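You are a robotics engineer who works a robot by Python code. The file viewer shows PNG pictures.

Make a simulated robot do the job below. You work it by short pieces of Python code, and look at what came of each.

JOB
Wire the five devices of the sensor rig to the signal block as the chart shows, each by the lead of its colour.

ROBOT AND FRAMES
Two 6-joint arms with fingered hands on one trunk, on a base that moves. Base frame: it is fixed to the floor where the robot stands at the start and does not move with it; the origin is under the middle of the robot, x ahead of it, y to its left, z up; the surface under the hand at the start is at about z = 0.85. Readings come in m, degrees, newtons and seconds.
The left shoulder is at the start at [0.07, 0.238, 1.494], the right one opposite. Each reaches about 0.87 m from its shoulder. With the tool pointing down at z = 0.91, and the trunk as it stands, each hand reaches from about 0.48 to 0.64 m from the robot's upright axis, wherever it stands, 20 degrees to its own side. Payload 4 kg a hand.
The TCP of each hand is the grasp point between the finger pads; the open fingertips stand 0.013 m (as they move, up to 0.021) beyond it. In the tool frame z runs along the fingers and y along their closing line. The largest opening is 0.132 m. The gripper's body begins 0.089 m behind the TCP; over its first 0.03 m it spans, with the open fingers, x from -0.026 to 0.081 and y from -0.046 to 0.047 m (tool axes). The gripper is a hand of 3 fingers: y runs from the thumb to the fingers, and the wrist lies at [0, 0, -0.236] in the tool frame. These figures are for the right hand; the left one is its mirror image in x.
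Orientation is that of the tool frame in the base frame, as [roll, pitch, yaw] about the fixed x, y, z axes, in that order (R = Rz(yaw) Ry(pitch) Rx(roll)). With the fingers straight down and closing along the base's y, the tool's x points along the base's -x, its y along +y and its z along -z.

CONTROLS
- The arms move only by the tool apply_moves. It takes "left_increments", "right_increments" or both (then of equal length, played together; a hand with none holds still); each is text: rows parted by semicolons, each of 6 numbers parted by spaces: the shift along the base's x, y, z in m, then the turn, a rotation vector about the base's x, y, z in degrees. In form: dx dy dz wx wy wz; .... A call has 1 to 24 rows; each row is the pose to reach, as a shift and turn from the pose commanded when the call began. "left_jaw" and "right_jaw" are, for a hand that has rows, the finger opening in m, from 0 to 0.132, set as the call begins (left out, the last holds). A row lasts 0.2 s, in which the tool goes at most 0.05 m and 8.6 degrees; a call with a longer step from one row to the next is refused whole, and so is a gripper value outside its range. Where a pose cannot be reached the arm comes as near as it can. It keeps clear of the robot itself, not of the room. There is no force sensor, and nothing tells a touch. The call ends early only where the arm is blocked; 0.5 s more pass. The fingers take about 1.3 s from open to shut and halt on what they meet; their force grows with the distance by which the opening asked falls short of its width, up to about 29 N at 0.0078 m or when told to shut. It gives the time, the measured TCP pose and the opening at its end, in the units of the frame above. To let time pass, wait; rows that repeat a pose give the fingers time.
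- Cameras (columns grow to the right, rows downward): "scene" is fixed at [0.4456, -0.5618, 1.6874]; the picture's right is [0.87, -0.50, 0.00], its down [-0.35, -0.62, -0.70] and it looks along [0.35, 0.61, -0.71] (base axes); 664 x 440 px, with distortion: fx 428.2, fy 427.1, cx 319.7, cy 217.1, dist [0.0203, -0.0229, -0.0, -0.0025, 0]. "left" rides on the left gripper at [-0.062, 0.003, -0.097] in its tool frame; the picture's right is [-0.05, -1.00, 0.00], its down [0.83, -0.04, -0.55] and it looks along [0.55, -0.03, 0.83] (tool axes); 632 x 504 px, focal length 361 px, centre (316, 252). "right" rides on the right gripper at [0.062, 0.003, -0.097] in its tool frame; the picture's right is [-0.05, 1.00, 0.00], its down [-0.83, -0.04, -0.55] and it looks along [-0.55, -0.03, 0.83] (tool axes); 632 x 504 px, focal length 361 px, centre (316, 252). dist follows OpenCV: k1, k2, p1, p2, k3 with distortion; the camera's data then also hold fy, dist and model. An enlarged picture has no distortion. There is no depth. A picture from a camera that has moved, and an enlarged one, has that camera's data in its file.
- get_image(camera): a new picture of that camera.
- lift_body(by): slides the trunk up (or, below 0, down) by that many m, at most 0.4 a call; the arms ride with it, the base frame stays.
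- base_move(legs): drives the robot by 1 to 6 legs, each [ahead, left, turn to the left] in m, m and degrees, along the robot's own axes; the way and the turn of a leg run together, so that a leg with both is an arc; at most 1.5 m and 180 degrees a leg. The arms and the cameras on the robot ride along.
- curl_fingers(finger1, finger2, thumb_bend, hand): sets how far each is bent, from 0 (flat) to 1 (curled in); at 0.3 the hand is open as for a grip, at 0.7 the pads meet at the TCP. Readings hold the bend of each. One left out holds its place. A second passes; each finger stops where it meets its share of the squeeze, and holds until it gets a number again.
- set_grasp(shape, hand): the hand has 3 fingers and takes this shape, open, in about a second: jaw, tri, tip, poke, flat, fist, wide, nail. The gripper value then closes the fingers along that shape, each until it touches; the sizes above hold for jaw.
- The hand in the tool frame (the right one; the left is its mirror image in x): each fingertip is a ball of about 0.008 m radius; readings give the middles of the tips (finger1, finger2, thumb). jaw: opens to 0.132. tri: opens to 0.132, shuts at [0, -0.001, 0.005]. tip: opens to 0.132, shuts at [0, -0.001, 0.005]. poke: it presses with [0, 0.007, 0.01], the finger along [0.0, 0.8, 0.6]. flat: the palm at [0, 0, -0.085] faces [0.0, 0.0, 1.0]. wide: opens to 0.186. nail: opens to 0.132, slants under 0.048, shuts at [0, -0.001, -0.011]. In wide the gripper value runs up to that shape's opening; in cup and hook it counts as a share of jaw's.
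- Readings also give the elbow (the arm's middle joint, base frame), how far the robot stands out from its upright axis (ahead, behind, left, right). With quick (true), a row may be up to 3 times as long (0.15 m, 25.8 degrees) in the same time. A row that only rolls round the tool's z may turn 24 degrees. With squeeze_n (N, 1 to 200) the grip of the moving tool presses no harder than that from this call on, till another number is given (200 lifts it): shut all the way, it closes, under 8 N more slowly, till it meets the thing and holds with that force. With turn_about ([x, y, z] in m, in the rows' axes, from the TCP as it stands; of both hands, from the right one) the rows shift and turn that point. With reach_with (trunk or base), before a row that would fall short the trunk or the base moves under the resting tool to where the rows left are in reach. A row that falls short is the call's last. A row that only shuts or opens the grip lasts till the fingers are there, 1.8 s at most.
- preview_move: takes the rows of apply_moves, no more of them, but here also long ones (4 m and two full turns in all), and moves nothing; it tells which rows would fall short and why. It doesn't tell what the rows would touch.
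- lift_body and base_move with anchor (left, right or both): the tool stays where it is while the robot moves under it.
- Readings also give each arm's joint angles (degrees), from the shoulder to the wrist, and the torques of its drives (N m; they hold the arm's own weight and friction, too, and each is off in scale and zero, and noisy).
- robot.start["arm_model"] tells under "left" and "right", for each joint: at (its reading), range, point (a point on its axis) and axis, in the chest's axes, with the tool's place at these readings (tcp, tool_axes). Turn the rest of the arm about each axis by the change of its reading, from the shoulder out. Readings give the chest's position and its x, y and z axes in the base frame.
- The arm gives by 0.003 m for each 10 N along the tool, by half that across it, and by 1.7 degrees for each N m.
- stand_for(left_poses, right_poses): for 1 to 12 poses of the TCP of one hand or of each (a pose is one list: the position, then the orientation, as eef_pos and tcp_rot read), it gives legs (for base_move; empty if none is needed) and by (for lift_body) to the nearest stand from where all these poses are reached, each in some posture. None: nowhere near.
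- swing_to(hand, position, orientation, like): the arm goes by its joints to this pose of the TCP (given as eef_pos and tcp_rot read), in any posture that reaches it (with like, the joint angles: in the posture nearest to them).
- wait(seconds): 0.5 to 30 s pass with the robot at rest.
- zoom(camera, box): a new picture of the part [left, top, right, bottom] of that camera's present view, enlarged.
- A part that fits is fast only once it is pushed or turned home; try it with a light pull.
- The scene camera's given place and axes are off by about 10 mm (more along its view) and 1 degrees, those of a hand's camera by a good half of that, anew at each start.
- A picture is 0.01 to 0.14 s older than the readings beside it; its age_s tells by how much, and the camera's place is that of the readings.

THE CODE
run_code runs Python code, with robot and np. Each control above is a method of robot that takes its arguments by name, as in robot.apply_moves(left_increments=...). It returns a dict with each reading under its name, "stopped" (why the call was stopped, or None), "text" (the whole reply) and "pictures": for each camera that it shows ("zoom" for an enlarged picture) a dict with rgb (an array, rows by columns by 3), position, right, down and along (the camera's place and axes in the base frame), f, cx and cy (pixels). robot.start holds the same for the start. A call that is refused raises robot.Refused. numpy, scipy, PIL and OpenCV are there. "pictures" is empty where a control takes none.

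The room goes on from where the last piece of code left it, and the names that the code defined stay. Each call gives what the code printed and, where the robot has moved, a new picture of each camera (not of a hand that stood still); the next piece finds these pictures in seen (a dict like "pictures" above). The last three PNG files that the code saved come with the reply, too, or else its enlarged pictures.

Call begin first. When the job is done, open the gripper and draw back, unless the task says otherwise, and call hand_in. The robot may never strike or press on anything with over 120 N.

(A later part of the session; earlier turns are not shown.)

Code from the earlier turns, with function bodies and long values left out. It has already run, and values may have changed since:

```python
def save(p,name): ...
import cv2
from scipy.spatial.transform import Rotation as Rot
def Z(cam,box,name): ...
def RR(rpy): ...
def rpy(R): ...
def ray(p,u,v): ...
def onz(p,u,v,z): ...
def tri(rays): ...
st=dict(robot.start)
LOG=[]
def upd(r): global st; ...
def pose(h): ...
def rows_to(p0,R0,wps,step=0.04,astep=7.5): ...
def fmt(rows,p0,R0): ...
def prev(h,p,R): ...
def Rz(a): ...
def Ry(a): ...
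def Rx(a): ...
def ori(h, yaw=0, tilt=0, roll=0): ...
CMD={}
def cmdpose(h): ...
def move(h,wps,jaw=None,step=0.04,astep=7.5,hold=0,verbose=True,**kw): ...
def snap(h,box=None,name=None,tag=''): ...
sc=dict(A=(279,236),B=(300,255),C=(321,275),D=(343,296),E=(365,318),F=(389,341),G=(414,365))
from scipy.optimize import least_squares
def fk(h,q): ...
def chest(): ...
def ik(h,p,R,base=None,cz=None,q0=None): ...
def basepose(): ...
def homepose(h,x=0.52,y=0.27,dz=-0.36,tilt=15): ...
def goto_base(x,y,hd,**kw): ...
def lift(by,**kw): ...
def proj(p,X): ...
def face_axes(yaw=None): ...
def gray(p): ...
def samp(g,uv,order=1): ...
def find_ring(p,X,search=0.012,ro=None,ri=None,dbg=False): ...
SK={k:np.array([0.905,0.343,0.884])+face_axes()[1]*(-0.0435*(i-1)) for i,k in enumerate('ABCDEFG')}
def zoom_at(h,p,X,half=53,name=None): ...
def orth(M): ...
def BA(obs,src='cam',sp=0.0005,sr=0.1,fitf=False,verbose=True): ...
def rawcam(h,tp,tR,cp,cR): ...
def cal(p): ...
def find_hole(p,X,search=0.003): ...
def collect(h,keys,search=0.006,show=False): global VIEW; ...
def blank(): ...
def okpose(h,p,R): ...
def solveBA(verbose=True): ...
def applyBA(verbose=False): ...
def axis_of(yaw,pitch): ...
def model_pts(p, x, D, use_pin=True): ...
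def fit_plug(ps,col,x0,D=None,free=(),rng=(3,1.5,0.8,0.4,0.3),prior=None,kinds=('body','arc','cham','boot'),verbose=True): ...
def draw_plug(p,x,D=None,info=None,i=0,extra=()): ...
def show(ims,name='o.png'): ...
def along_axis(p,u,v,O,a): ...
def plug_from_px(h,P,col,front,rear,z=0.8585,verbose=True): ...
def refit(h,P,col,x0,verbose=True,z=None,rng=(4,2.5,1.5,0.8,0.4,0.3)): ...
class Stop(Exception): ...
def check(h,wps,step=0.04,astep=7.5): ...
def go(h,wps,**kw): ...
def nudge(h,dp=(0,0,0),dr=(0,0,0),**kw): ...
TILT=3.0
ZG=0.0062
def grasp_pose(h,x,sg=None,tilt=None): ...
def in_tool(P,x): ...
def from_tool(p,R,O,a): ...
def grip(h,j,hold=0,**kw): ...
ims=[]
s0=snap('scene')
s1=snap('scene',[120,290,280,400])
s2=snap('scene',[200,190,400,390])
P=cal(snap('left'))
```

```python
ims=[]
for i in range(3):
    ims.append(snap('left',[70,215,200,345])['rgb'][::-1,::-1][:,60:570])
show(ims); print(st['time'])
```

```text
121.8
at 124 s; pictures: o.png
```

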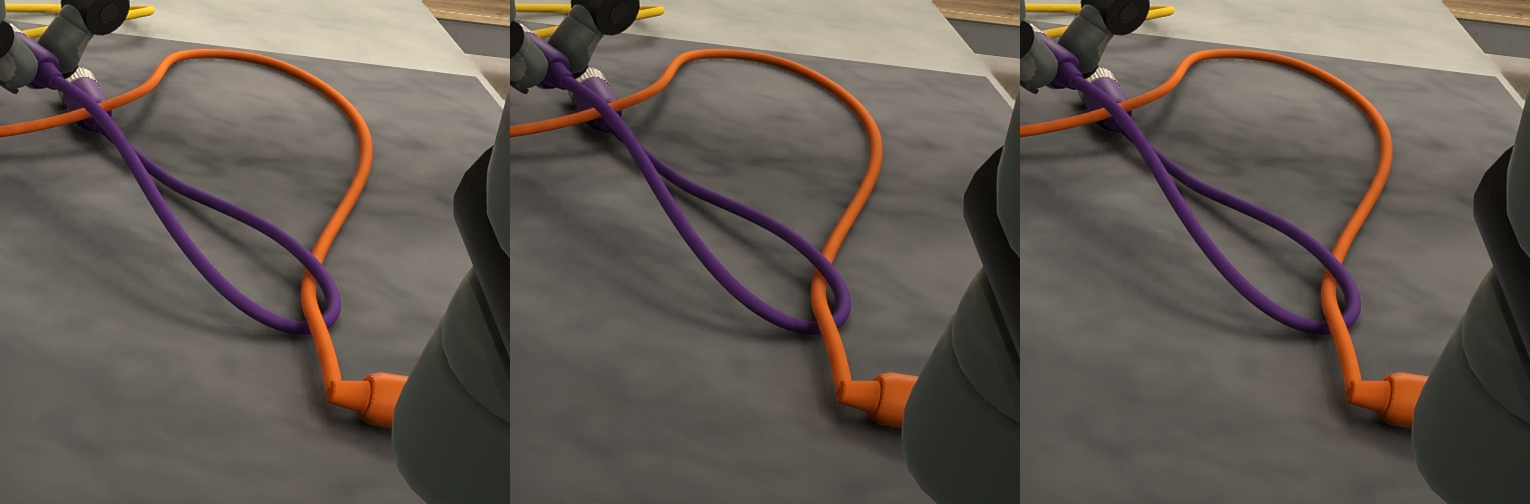

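```python
def colmask(p,col):
    im=np.asarray(p['rgb']).astype('uint8'); hsv=cv2.cvtColor(im,cv2.COLOR_RGB2HSV).astype(int); H,S_,V=hsv[...,0],hsv[...,1],hsv[...,2]
    rg=dict(orange=(4,17),yellow=(19,32),green=(45,80),blue=(100,122),purple=(128,155))[col]
    return (H>=rg[0])&(H<=rg[1])&(S_>(140 if col in('orange','yellow') else 105))&(V>35)
def topview(p,z=0.854,box=(0.45,1.0,-0.45,0.85),res=0.001):
    xs=np.arange(box[1],box[0],-res); ys=np.arange(box[3],box[2],-res); X,Y=np.meshgrid(xs,ys,indexing='ij')
    W=np.stack([X,Y,np.full_like(X,z)],-1); d=W-p['position']; dep=d@p['along']
    x=(d@p['right'])/dep; y=(d@p['down'])/dep
    if 'dist' in p:
        k1,k2,p1,p2,k3=p['dist']; r2=x*x+y*y; s=1+k1*r2+k2*r2*r2
        x,y=x*s+2*p1*x*y+p2*(r2+2*x*x),y*s+p1*(r2+2*y*y)+2*p2*x*y
    u=(p['cx']+p['f']*x).astype('float32'); v=(p['cy']+p.get('fy',p['f'])*y).astype('float32'); u[dep<0.01]=-10
    im=cv2.remap(np.asarray(p['rgb']).astype('uint8'),u,v,cv2.INTER_LINEAR)
    for x in np.arange(np.ceil(box[0]*10),box[1]*10)/10:
        r=int(round((box[1]-x)/res)); im[min(r,im.shape[0]-1),::4]=255; cv2.putText(im,'%.1f'%x,(2,r-2),0,0.4,(255,255,0),1)
    for y in np.arange(np.ceil(box[2]*10),box[3]*10)/10:
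        c=int(round((box[3]-y)/res)); im[::4,min(c,im.shape[1]-1)]=255; cv2.putText(im,'%.1f'%y,(c+2,12),0,0.4,(255,255,0),1)
    return im
# calibrate the scene camera on the sockets seen in the first zooms
print([ (p['id'],p['cam']) for p in LOG[:6]])
cz=LOG[5]
pts=[(SK[k],ray(cz,*sc[k])[1]) for k in 'ABCDEFG']
zz=dict(position=cz['position'],right=cz['right'],down=cz['down'],along=cz['along'],f=1711.3,cx=-69.2,cy=108.4)
pts+=[(SK['lamp'],ray(zz,328.5,317)[1]),(SK['amp'],ray(zz,187,180)[1])]
zz=dict(zz,f=1255.8,cx=360.0,cy=431.8)
pts+=[(SK['range'],ray(zz,166,118)[1]),(SK['valve'],ray(zz,204,154)[1])]
S0=robot.start['pictures']['scene']
pts+=[(np.array([0.7065,-0.0539,0.8585])+axis_of(-54.6,0)*0.009,ray(S0,315.5,295)[1])]
def fsc(x):
    R=Rot.from_rotvec(x[3:]).as_matrix(); out=[]
    for X,d in pts:
        v=X-(cz['position']+x[:3]); out+=list(np.cross(v/np.linalg.norm(v),R@d)/0.001)
    return np.r_[out,x[:3]/0.012,x[3:]/0.02]
s=least_squares(fsc,np.zeros(6),loss='soft_l1'); SCX=s.x; print(SCX,np.abs(s.fun).max())
def cals(p):
    q=dict(p); R=Rot.from_rotvec(SCX[3:]).as_matrix(); q['position']=p['position']+SCX[:3]
    for k in('right','down','along'): q[k]=R@p[k]
    return q
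bx=(0.45,0.98,-0.3,0.35)
show([topview(cal(snap('left')),box=bx),topview(cals(snap('scene',[190,170,420,400])),box=bx)])
```

```text
[(0, 'left'), (1, 'right'), (2, 'scene'), (3, 'left'), (4, 'left'), (5, 'scene')]
[ 0.0026 -0.0033 -0.0026  0.0058  0.0055  0.0113] 1.1125122094648998
at 124 s; pictures: o.png
```

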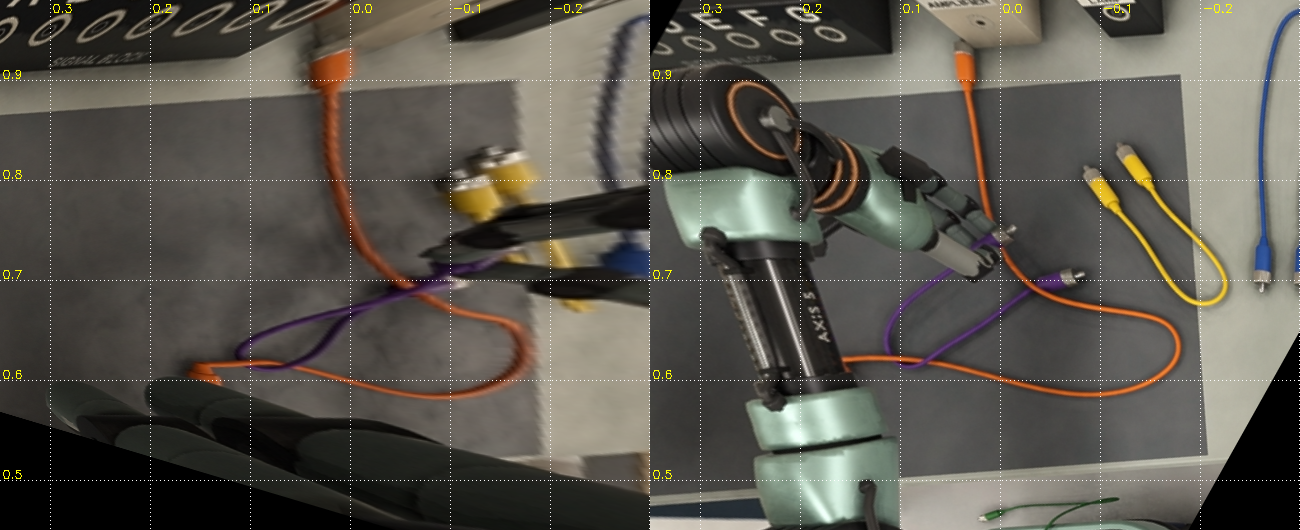

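```python
p,R=cmdpose('right'); off=p-cal(snap('right'))['mp']; print(off)
go('right',[([0.755,0.05,0.895],ori('right',-25,TILT)),([0.77,0.125,0.89],ori('right',8,TILT))],step=0.015,astep=5)
go('right',(np.array([0.77,0.125,0.8665])+off,ori('right',8,TILT)),step=0.008)
grip('right',0.03)
nudge('right',[0,0,0.07],step=0.02)
show([snap('left',[50,200,230,345])['rgb'][::-1,::-1],topview(cals(snap('scene',[190,170,420,400])),box=bx)])
```

```text
[0.0029 0.0006 0.0016]
right at [0.7672 0.1248 0.8891] err mm [-2.8 -0.2 -0.9] deg [-0.31  0.06  0.18] open 0.0102 q [17.4, -4.2, 0.0, 88.4, -4.2, -102.8, -94.2]
right at [0.771  0.1228 0.8683] err mm [-1.9 -2.8  0.2] deg [-0.31  0.06  0.18] open 0.0102 q [17.4, -3.8, 0.0, 84.5, -3.9, -98.9, -93.9]
at 132 s; pictures: scene, right, o.png
```

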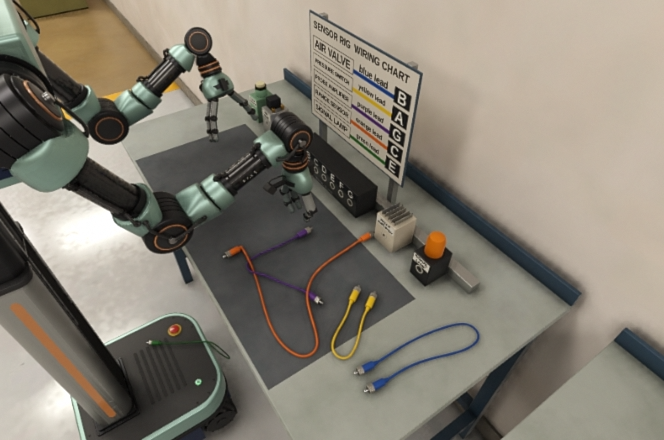

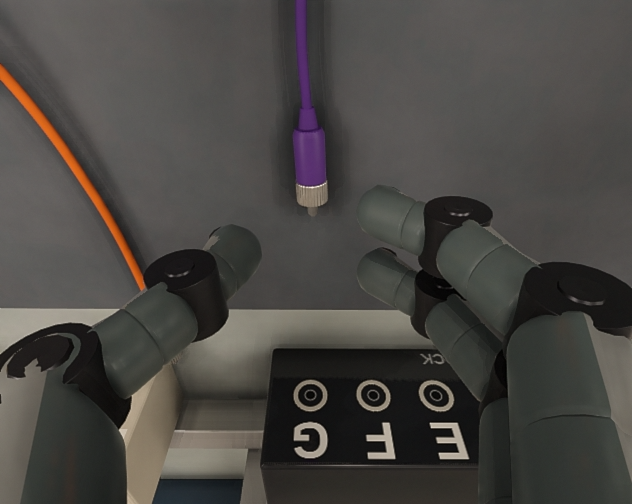

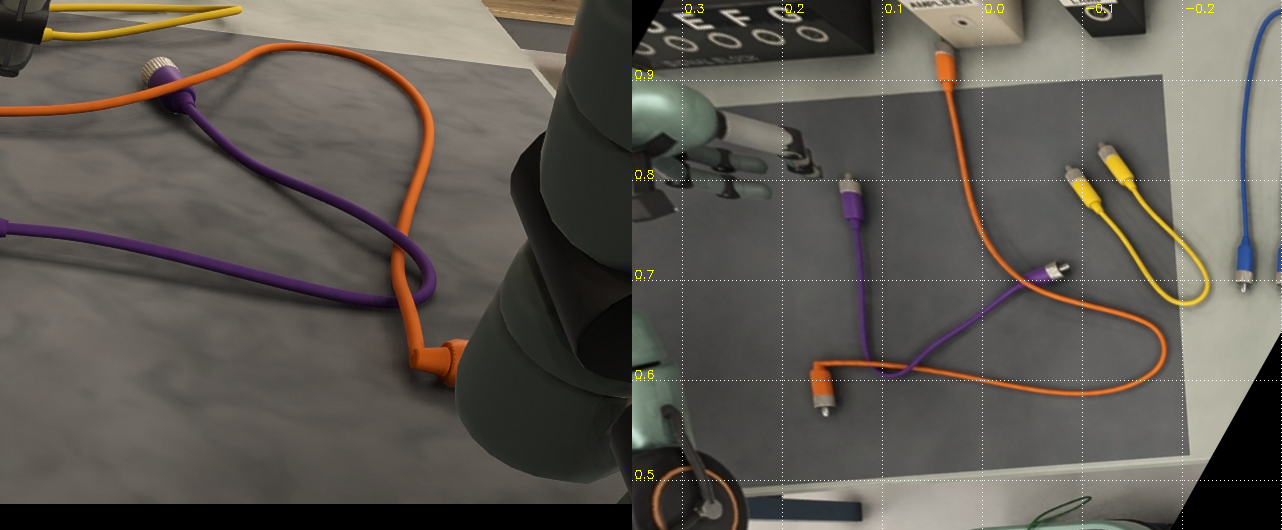

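```python
a=snap('left',[70,215,176,299])['rgb'][::-1,::-1]; b=snap('scene',[205,225,315,298])
show([a,b['rgb']])
for yaw in (0,180,-170):
    for tl in (3,):
        print(yaw,ik('right',[0.59,0.16,0.865],ori('right',yaw,tl)),ik('right',[0.59,0.16,0.865],ori('right',yaw,tl),base=[0.08,0.36,4],cz=1.43))
print(tri([ray(robot.start['pictures']['left'],353,201),(lambda o,d:(Rz(-3.8-0.3)@(o-np.array([0.2351,0.3034,0])),Rz(-3.8-0.3)@d))(*ray(cals(S0),175,329))]))
```

```text
0 (array([-16., -21., 118., -21., -98., -96.]), 0.0) (array([ 11.,  -1.,  80.,  -1., -89., -86.]), 0.0)
180 (array([ -11.,  -19.,  115.,  -19., -105.,   86.]), 0.0) (array([ 16.,  -0.,  74.,  -0., -93.,  94.]), 0.0)
-170 (array([ -11.,  -20.,  114.,  -20., -105.,   75.]), 0.0) (array([ 16.,  -1.,  74.,  -1., -93.,  84.]), 0.0)
(array([0.1538, 0.1155, 0.2504]), [np.float64(0.008477581352140056), np.float64(0.008477581352140027)])
at 132 s; pictures: o.png
```

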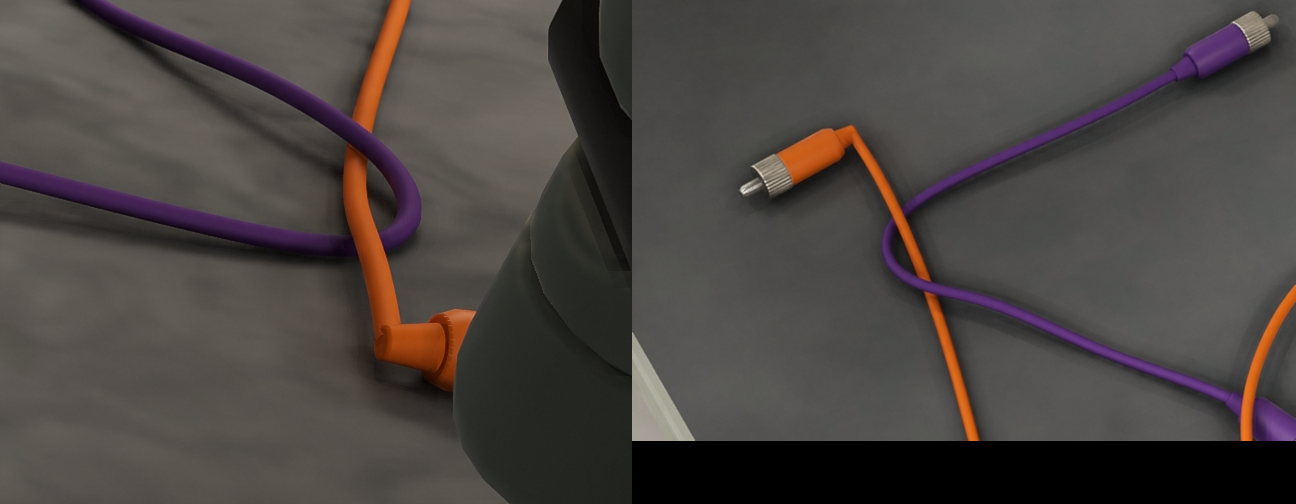

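```python
lift(0.07)
r=upd(robot.base_move(legs=[[-0.16,0.05,0]])); CMD.clear(); print(r['stopped'],basepose())
p,R=pose('right'); print(p,check('right',[([0.60,0.16,0.97],ori('right',-80,3)),([0.61,0.16,0.94],ori('right',-170,3))]))
show([snap('scene',[20,280,280,440])['rgb']])
```

```text
lift None [0.2389, 0.3009, 1.4342]
None [0.0716 0.3418 4.2   ]
[0.6076 0.1665 1.0076] (True, 'every row is in reach\nright fingertips at the last pose, as now bent (base frame): [[0.626, 0.14, 0.934], [0.602, 0.135, 0.935], [0.606, 0.184, 0.935]]')
at 136 s; pictures: scene, right, left, o.png
```

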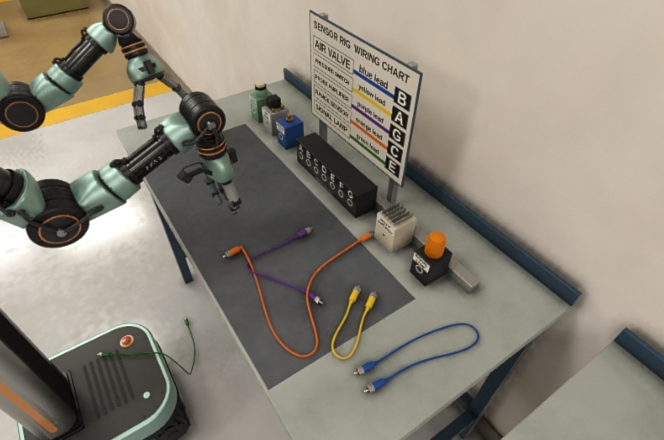

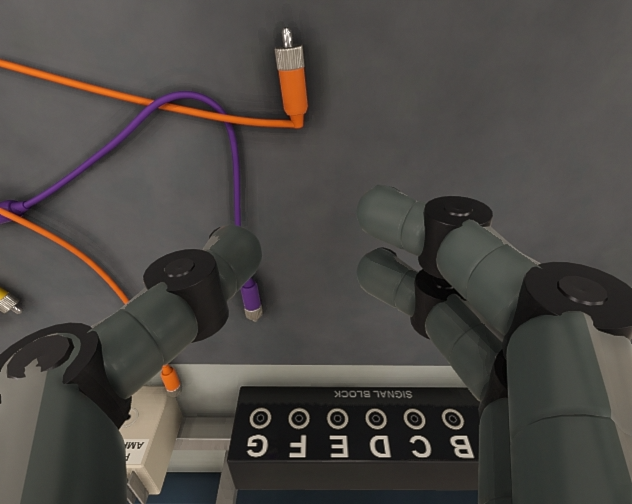

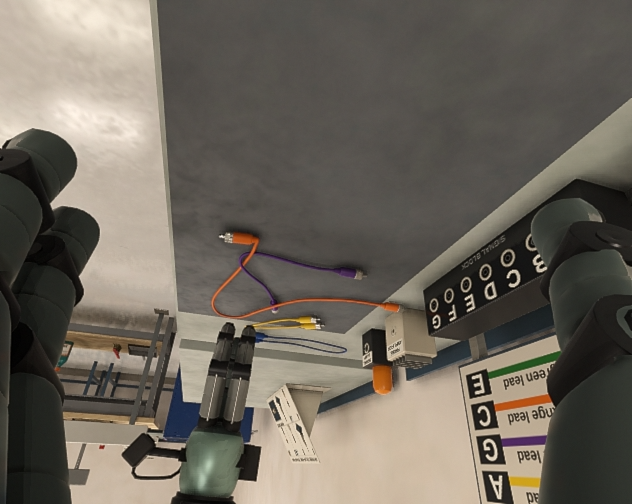

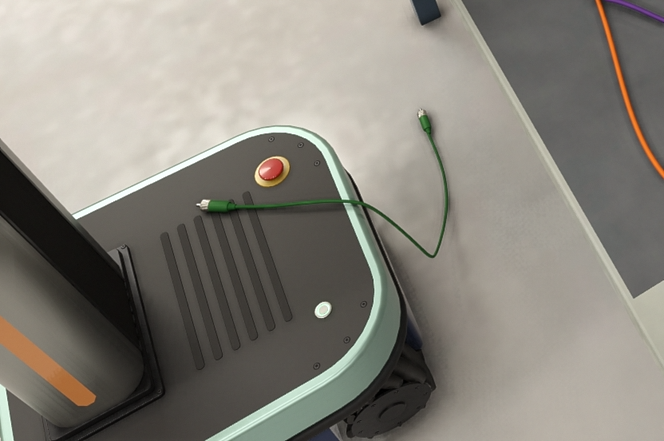

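```python
def nyaw(h,yaw):
    # choose the equivalent yaw that keeps the wrist roll in range
    return yaw
def approach(h,col,x,flip=False,sg=None,tilt=None,via=(),open_=0.024,dy=0.0):
    def gpose(x):
        if not flip: gp,gR=grasp_pose(h,x,sg,tilt)
        else:
            gp=np.array(x[:3])/1000+axis_of(x[3],0)*(-0.020); gR=ori(h,x[3]+180,0); gp[2]=0.8585; gp=gp-gR@np.array([0,-0.0005,ZG])
        return gp+gR[:,1]*dy,gR
    gp,gR=gpose(x)
    go(h,list(via)+[(gp+[0,0,0.05],gR),(gp+[0,0,0.024],gR)],jaw=open_,verbose=False)
    P=cal(snap(h)); I=refit(h,P,col,x,z=0.8585); gp,gR=gpose(I['x']); d=gp-P['mp']
    dr=Rot.from_matrix(gR@P['mR'].T).as_rotvec(degrees=True)
    if np.linalg.norm(d[:2])>0.012 or I['inl'][0]<35: show([I['im'],P['rgb']]); raise Stop('plug fit off %s'%d)
    nudge(h,[d[0],d[1],d[2]+0.011],dr)
    P=cal(snap(h)); I=refit(h,P,col,I['x'],z=0.8585); gp,gR=gpose(I['x']); d=gp-P['mp']
    if np.linalg.norm(d[:2])>0.005 or I['inl'][0]<30: show([I['im'],P['rgb']]); raise Stop('plug fit off %s'%d)
    nudge(h,d,step=0.006)
    P=cal(snap(h)); I=refit(h,P,col,I['x'],z=0.8585); T=in_tool(P,I['x']); print('tcp',P['mp'],'in tool',T[0]*1000,T[1],st[h+'_opening'])
    return I,T
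def held(h,col,T,verbose=True):
    P=cal(snap(h)); I=refit(h,P,col,from_tool(P['mp'],P['mR'],*T),verbose=verbose,rng=(3,1.5,0.8,0.4,0.3)); T=in_tool(P,I['x']); I['P']=P
    if verbose: print('  in tool',T[0]*1000,T[1],'open',st[h+'_opening'])
    return I,T
P=cal(snap('right'))
I=plug_from_px('right',P,'orange',(289,50),(295,115))
I,T=approach('right','orange',I['x'],flip=True,open_=0.026)
grip('right',0.0,squeeze_n=15)
I2,T=held('right','orange',T)
show([I['im'],I2['im']])
```

```text
plug [ 571.94  150.21  859.14 -169.66    0.96] sd [0.07 0.02 0.31 0.06 0.29] inl [87] of [87] med [0.012] {}
plug [ 571.33  150.67  858.98 -169.72    1.47] sd [0.09 0.02 0.19 0.06 0.2 ] inl [83] of [85] med [0.011] {}
plug [ 572.35  150.4   858.96 -169.68    1.31] sd [0.1  0.03 0.18 0.06 0.19] inl [84] of [86] med [0.014] {}
plug [ 572.22  149.89  858.54 -169.68    1.33] sd [0.1  0.03 0.16 0.07 0.18] inl [83] of [86] med [0.014] {}
tcp [0.59   0.1542 0.8653] in tool [18.2149 -1.0072  6.8382] [ 0.9998  0.003  -0.0209] 0.0258
plug [ 572.23  149.72  858.49 -167.9     0.86] sd [0.21 0.05 0.35 0.09 0.29] inl [52] of [56] med [0.03] {}
  in tool [18.0768 -1.2272  6.7326] [ 0.9995 -0.028  -0.0126] open 0.0116
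at 149 s; pictures: scene, right, o.png
```

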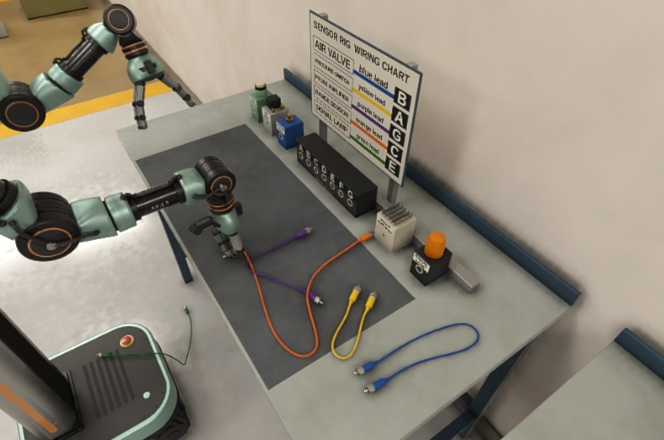

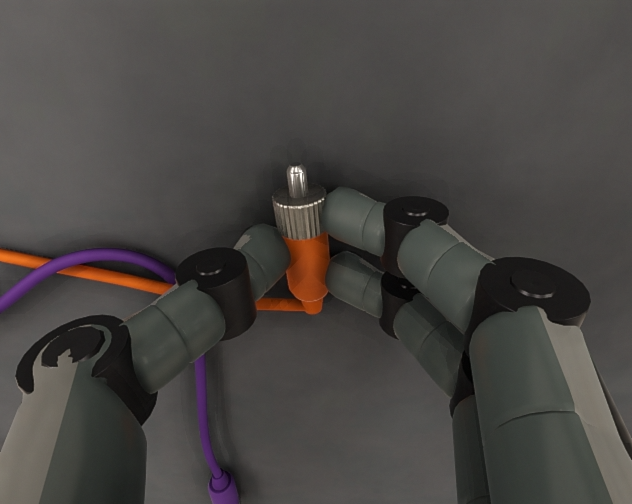

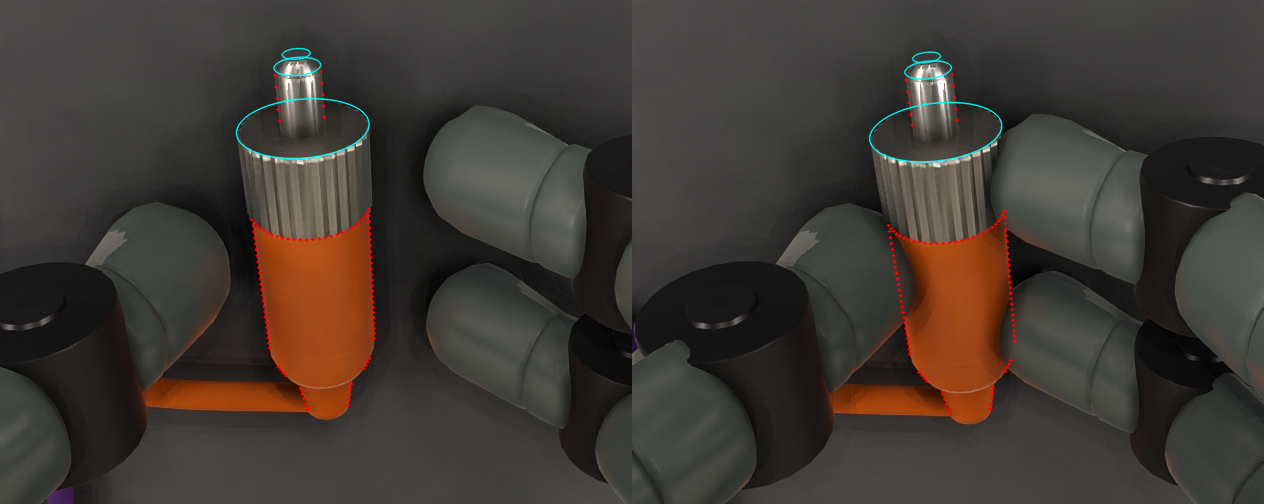

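```python
p0,R0=cmdpose('right'); boot=p0+axis_of(190,0)*(-0.028)
wps=[(p0+[0,0,0.012],R0)]
for hd in (165,140,115,90):
    wps.append((boot+axis_of(hd,0)*0.028+[0,0,0.012],Rz(hd-190)@R0))
go('right',wps,step=0.008,astep=6)
show([snap('left',[170,190,330,317])['rgb'][::-1,::-1],snap('scene',[190,200,390,390])['rgb']])
```

```text
right at [0.6187 0.1885 0.8768] err mm [ 0.8  1.1 -1. ] deg [-0.08  0.37 -0.07] open 0.0115 q [22.5, -5.6, 0.0, 66.1, -5.4, -88.9, 6.2]
at 154 s; pictures: scene, right, o.png
```

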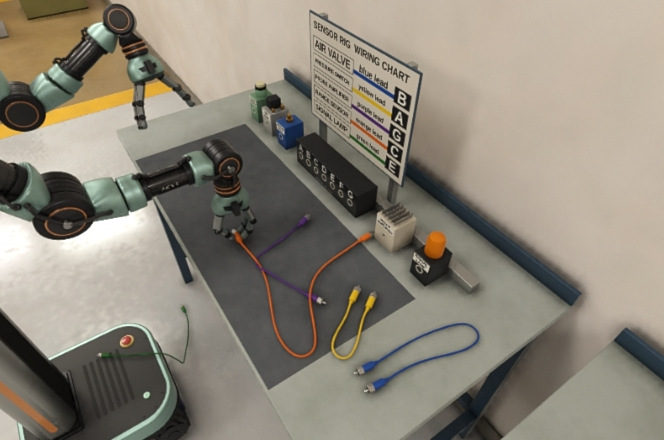

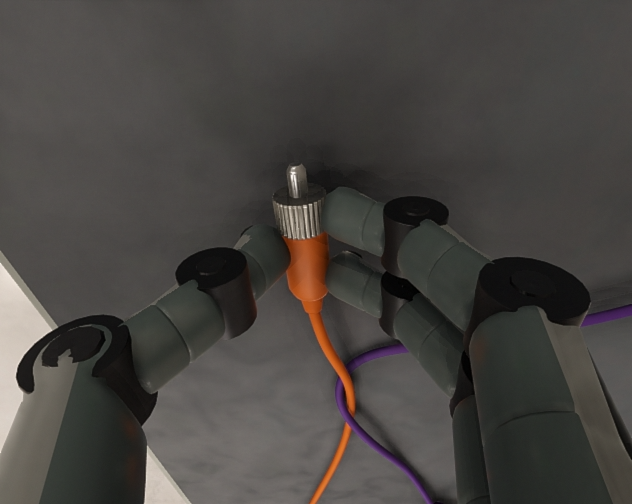

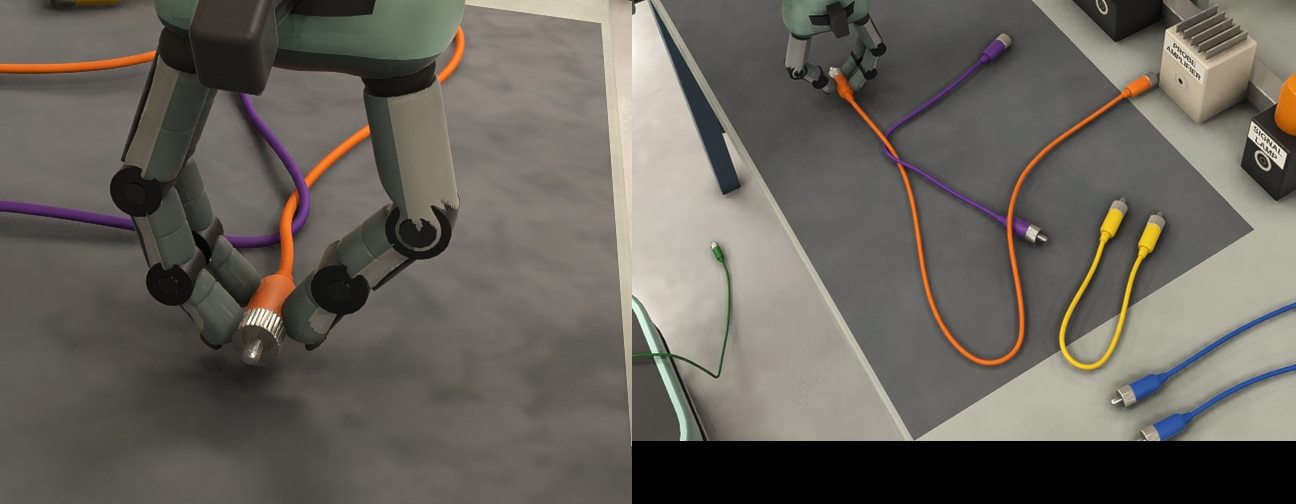

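```python
r=lift(-0.13,anchor='right'); print(pose('right')[0])
p0,R0=cmdpose('right'); c=np.array([0.63,0.075,0])
wps=[(p0+[0,-0.005,0.025],R0)]
for hd,rad in ((70,0.10),(45,0.095),(20,0.09),(-5,0.085)):
    wps.append((c+axis_of(hd,0)*rad+[0,0,0.90],Rz(hd-90)@R0))
print(ik('right',*wps[-1]))
go('right',wps,step=0.012,astep=6)
show([snap('left',[150,170,400,370])['rgb'][::-1,::-1],snap('scene',[190,200,390,390])['rgb']])
```

```text
lift None [0.0747, 0.3425, 1.3075]
[0.6194 0.1879 0.8775]
(array([  42.,   10.,   60.,    8., -103.,   94.]), 0.0)
right at [0.7149 0.0682 0.9002] err mm [0.2 0.6 0.2] deg [-0.28  0.22 -0.1 ] open 0.011 q [43.2, 9.2, 0.0, 59.4, 6.9, -103.0, 94.0]
at 163 s; pictures: scene, right, left, o.png
```

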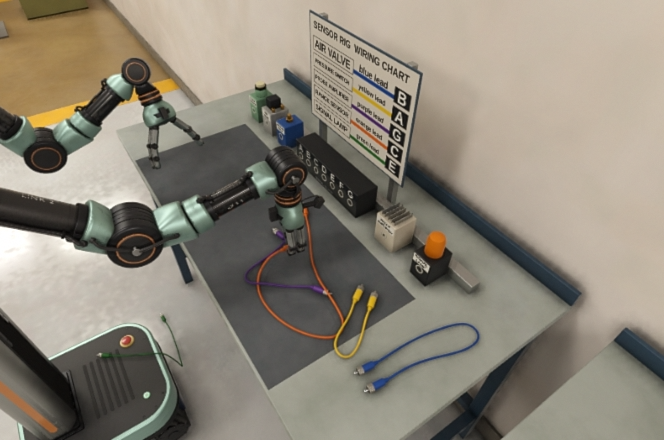

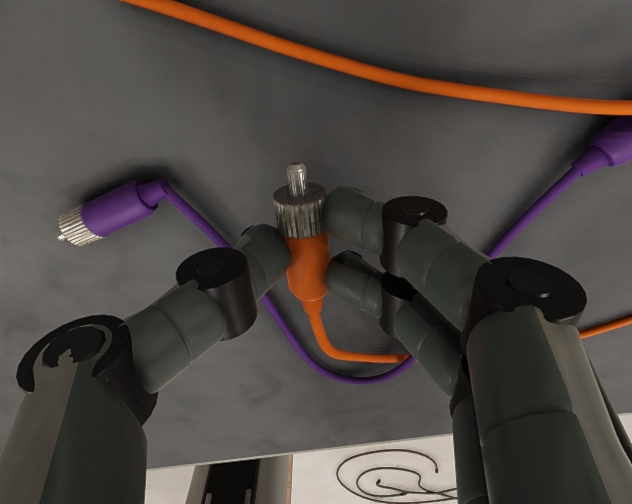

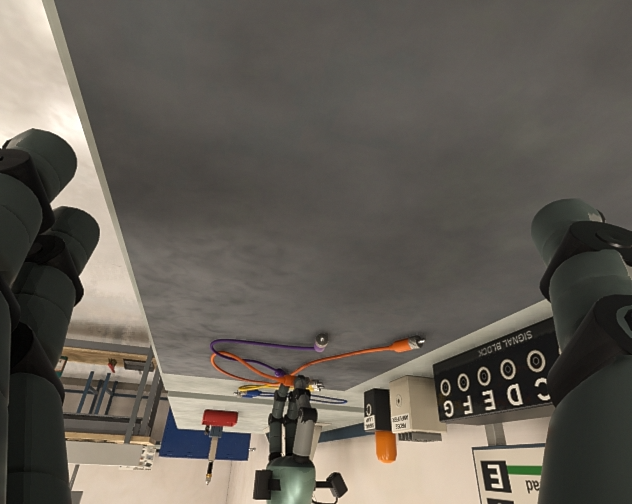

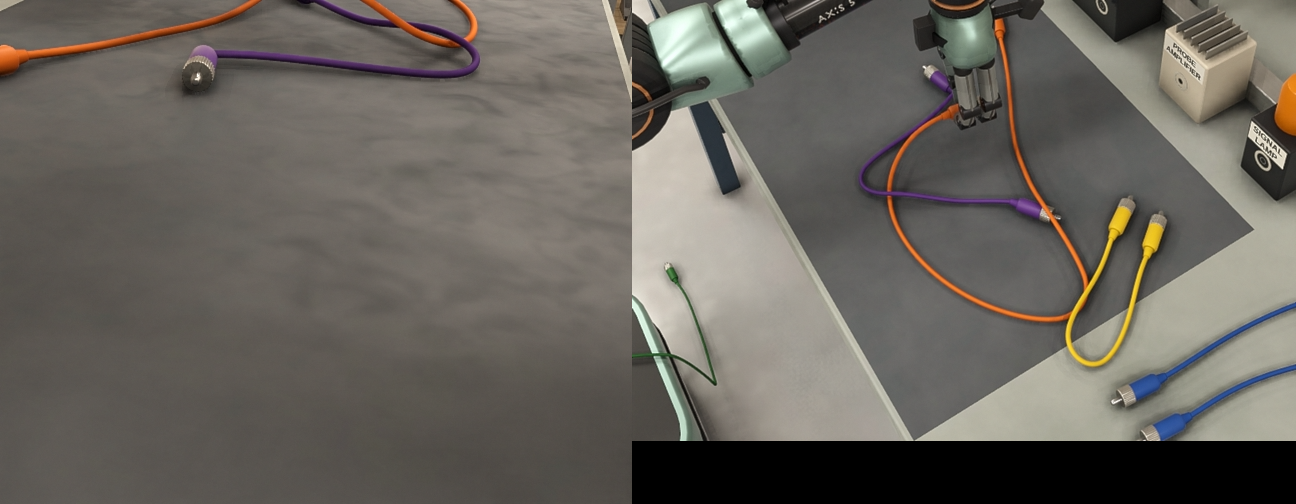

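```python
ims=[]
for i in range(3):
    s=cals(snap('scene',[200,180,400,380])); ims.append(topview(s,box=(0.5,0.95,-0.25,0.3))); upd(robot.wait(seconds=0.5)); print(st['time'])
show(ims,'o.png')
show([snap('right',[40,140,240,300])['rgb'],snap('right',[270,280,440,415])['rgb']],'o2.png')
```

```text
164.0
164.5
165.0
at 165 s; pictures: scene, o.png, o2.png
```

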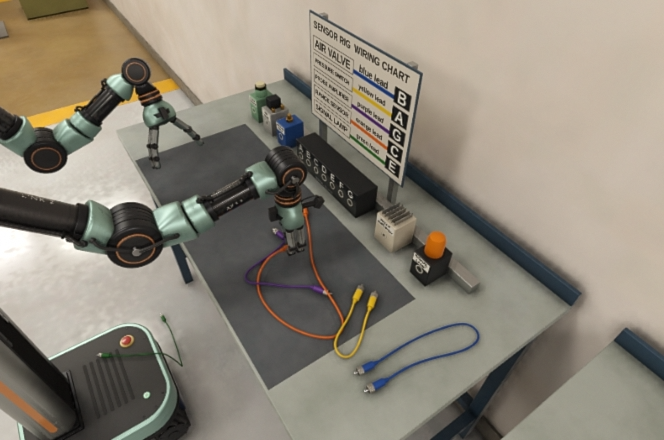

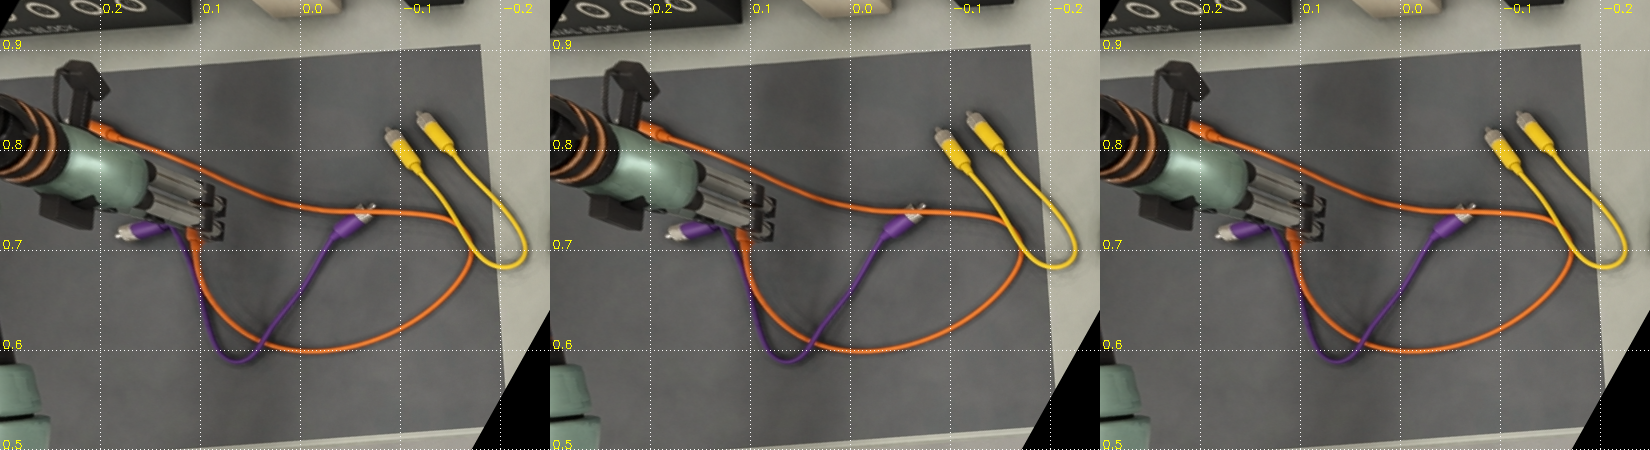

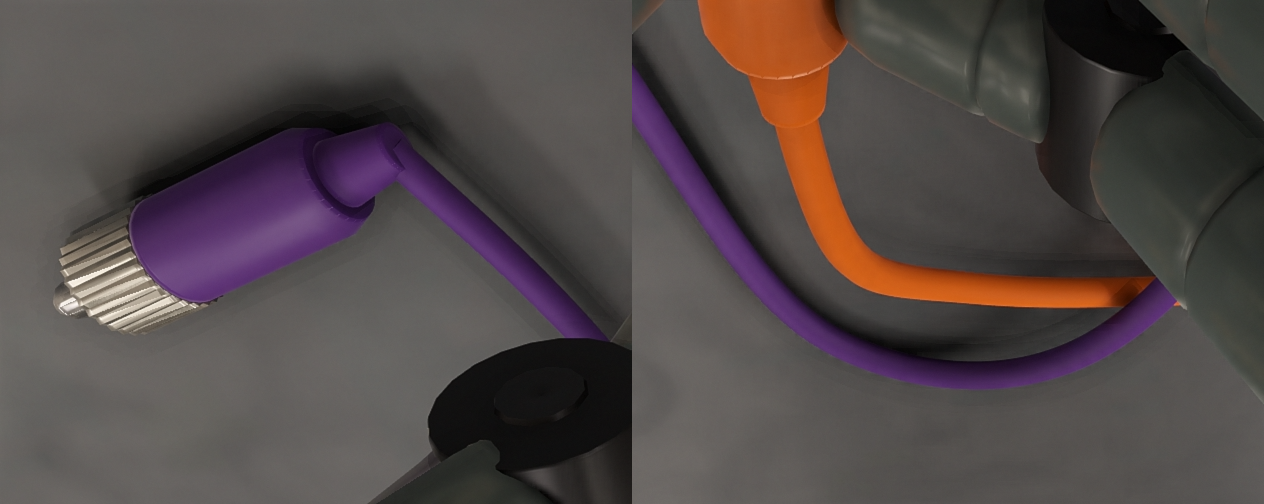

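```python
p0,R0=cmdpose('right'); off=p0-cal(snap('right'))['mp']
go('right',[([0.69,0.045,0.885],Rz(-8)@R0),(np.array([0.688,0.04,0.8665])+off,Rz(-8)@R0)],step=0.008)
grip('right',0.026)
nudge('right',[0,0,0.06],step=0.015)
s=cals(snap('scene',[200,180,400,380])); t=topview(s,box=(0.5,0.95,-0.25,0.3))
lift(0.15)
s2=cals(snap('scene',[80,280,240,386]))
show([t,s2['rgb']])
print('coil',[onz(robot.start['pictures']['left'],u,v,0.0) for u,v in [(300,430),(350,407),(505,456),(528,476)]])
S=cals(snap('scene')); print('green floor',onz(S,164,317,0.008),'top',onz(S,104,355,0.258),'leg',onz(S,187,282,0))
```

```text
right at [0.6871 0.0391 0.8661] err mm [-0.9  0.6  0.3] deg [-0.25  0.26  0.2 ] open 0.011 q [36.0, 12.8, 0.0, 64.4, 10.6, -101.1, 101.0]
lift None [0.0758, 0.3411, 1.4542]
coil [array([-1.4563,  0.2269,  0.    ]), array([-1.2119, -0.0441,  0.    ]), array([-1.6866, -1.0863,  0.    ]), array([-1.9372, -1.3325,  0.    ])]
green floor [0.3341 0.6879 0.008 ] top [0.1256 0.451  0.258 ] leg [0.4802 0.8328 0.    ]
at 172 s; pictures: scene, right, left, o.png
```

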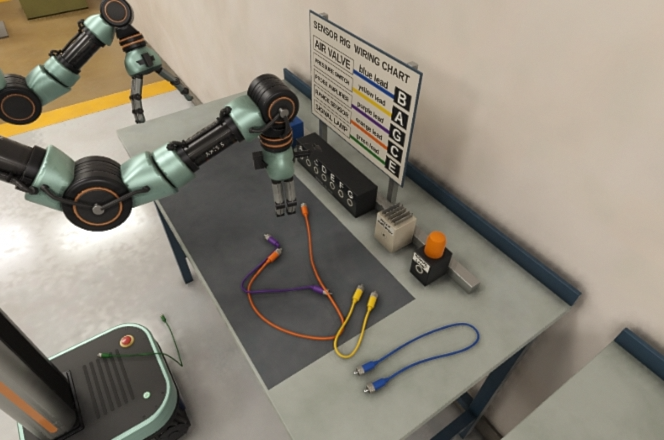

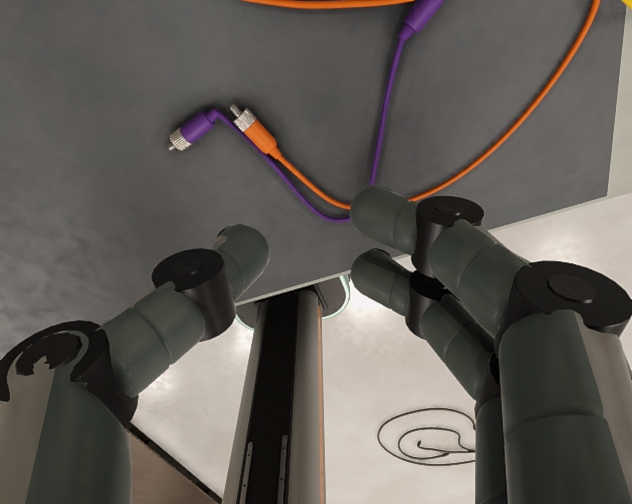

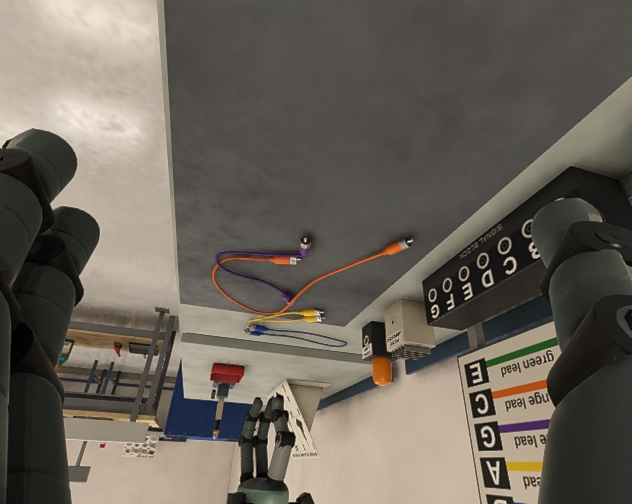

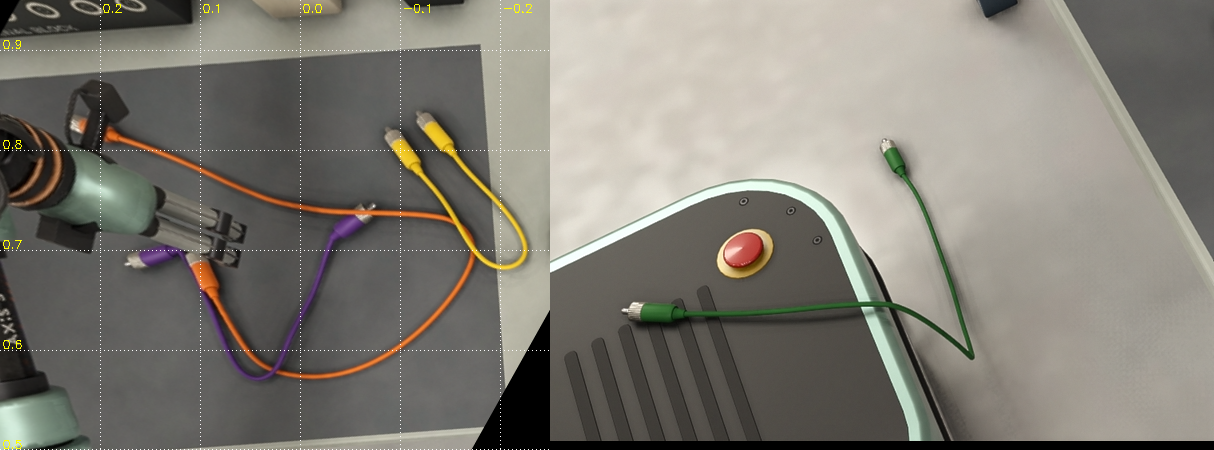

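```python
def q7yaw(h):
    # unwrapped yaw of the hand from the wrist roll
    p,R=cmdpose(h); f=(-R[:,0] if h=='right' else R[:,0]); y=np.degrees(np.arctan2(f[1],f[0]))
    q7=st[h+'_joint angles'][6]; hd=basepose()[2]
    est=hd+(-(q7+90) if h=='right' else (q7+90))
    return y+360*round((est-y)/360)
def yaw_wps(h,p1,yaw1,tilt1,tilt_mid=None,n=None):
    p0,R0=cmdpose(h); y0=q7yaw(h); t0=np.degrees(np.arcsin(np.clip(R0[:,2]@axis_of(y0,0),-1,1)))
    n=n or int(max(1,np.ceil(abs(yaw1-y0)/45)))
    return [(p0+(np.array(p1)-p0)*i/n,ori(h,y0+(yaw1-y0)*i/n,t0+(tilt1-t0)*i/n)) for i in range(1,n+1)]
def home(h,**kw):
    p,R=homepose(h,**kw); return go(h,yaw_wps(h,p,basepose()[2],kw.get('tilt',15)))
print(q7yaw('right'),q7yaw('left'))
p,R=cmdpose('right')
go('right',yaw_wps('right',p+[-0.03,0,-0.03],-20,3))
home('right'); home('left')
r=upd(robot.base_move(legs=[[-0.35,0.0,0]])); CMD.clear(); print(r['stopped'],basepose())
```

```text
-192.4 -71.4
right at [0.6582 0.0394 1.0463] err mm [-0.4  1.4  1.9] deg [-0.03  0.22 -0.21] open 0.0259 q [29.1, 14.6, 0.0, 81.8, 12.4, -108.4, -68.4]
right at [0.608  0.1123 1.0978] err mm [-2.1  1.7  3.6] deg [ 0.18  0.21 -0.15] open 0.0259 q [16.3, 7.5, 0.0, 111.6, 8.3, -112.7, -86.9]
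left at [0.5713 0.6495 1.0948] err mm [0.8 0.3 1.1] deg [0.19 0.11 0.15] open 0.132 q [16.2, 8.3, 0.0, 111.1, 8.8, -112.1, -86.6]
None [-0.2728  0.3176  4.1   ]
at 185 s; pictures: scene, right, left
```

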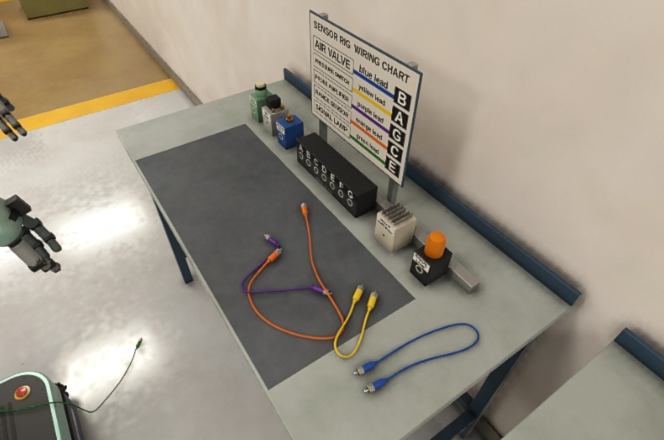

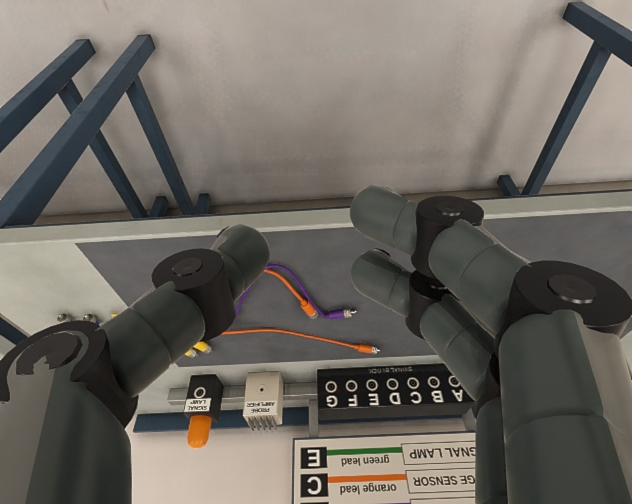

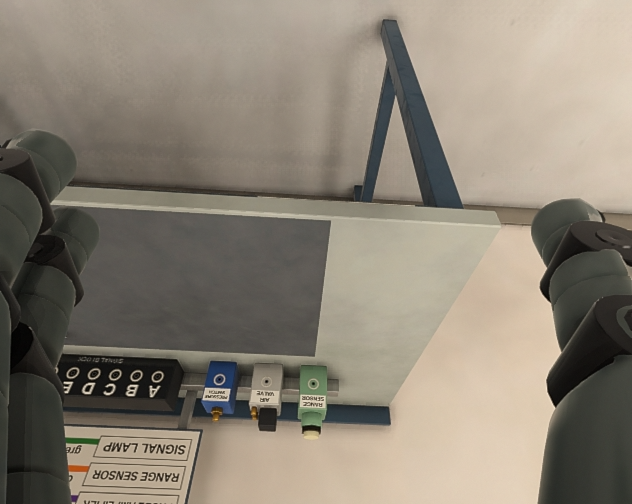

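```python
S=cals(snap('scene')); g1=onz(S,141,338,0.008); g2=onz(S,137,349,0.008); print(g1,g2,np.degrees(np.arctan2(*(g1-g2)[[1,0]])))
lift(-0.4); lift(-0.4)
print(pose('left')[0],ik('left',[g1[0],g1[1],0.015],ori('left',45,3)),st['trunk travel left (down, up)'])
```

```text
[0.2211 0.6329 0.008 ] [0.1948 0.589  0.008 ] 59.04084880213015
lift None [-0.2721, 0.3186, 1.0565]
lift None [-0.2712, 0.3172, 0.6567]
[0.2258 0.6254 0.2956] (array([ 20.,   4.,  54.,   2., -72., -51.]), 0.0) [-0.1, 0.84]
at 196 s; pictures: scene, right, left
```

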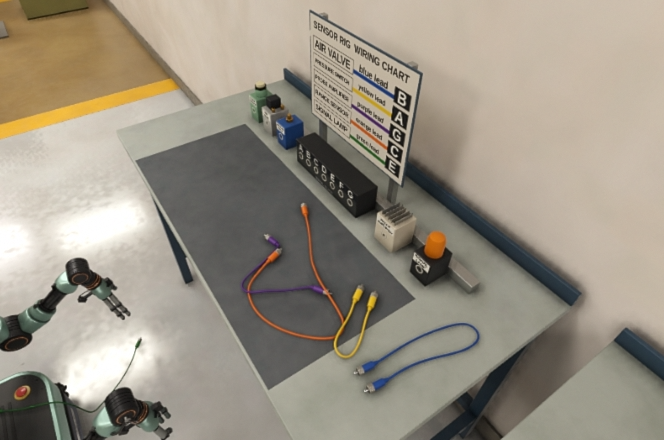

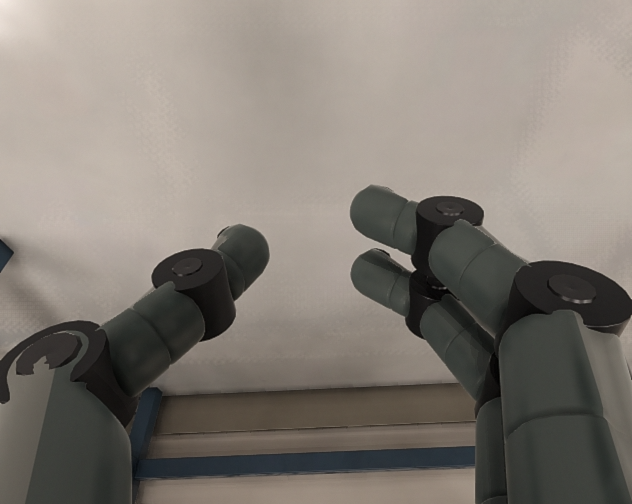

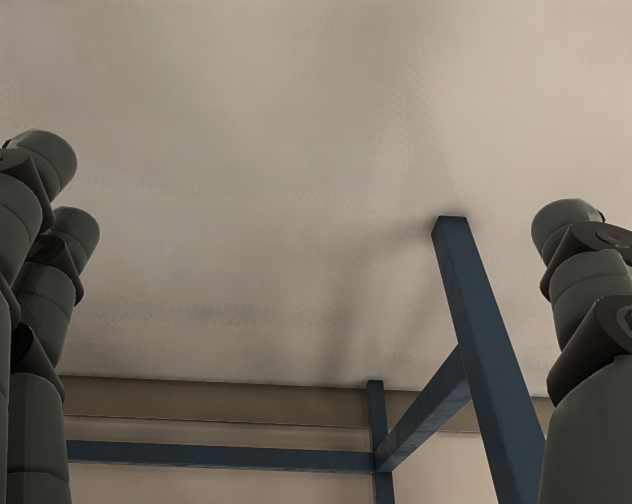

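```python
go('left',[([0.21,0.61,0.2],ori('left',25,8)),([0.195,0.59,0.10],ori('left',58,3))],jaw=0.06)
```

```text
left at [0.1953 0.5916 0.0992] err mm [ 0.3  1.6 -0.8] deg [ 0.2  -0.24  0.29] open 0.0512 q [11.0, -1.3, 0.0, 82.4, -3.9, -91.3, -35.9]
at 198 s; pictures: scene, left
```

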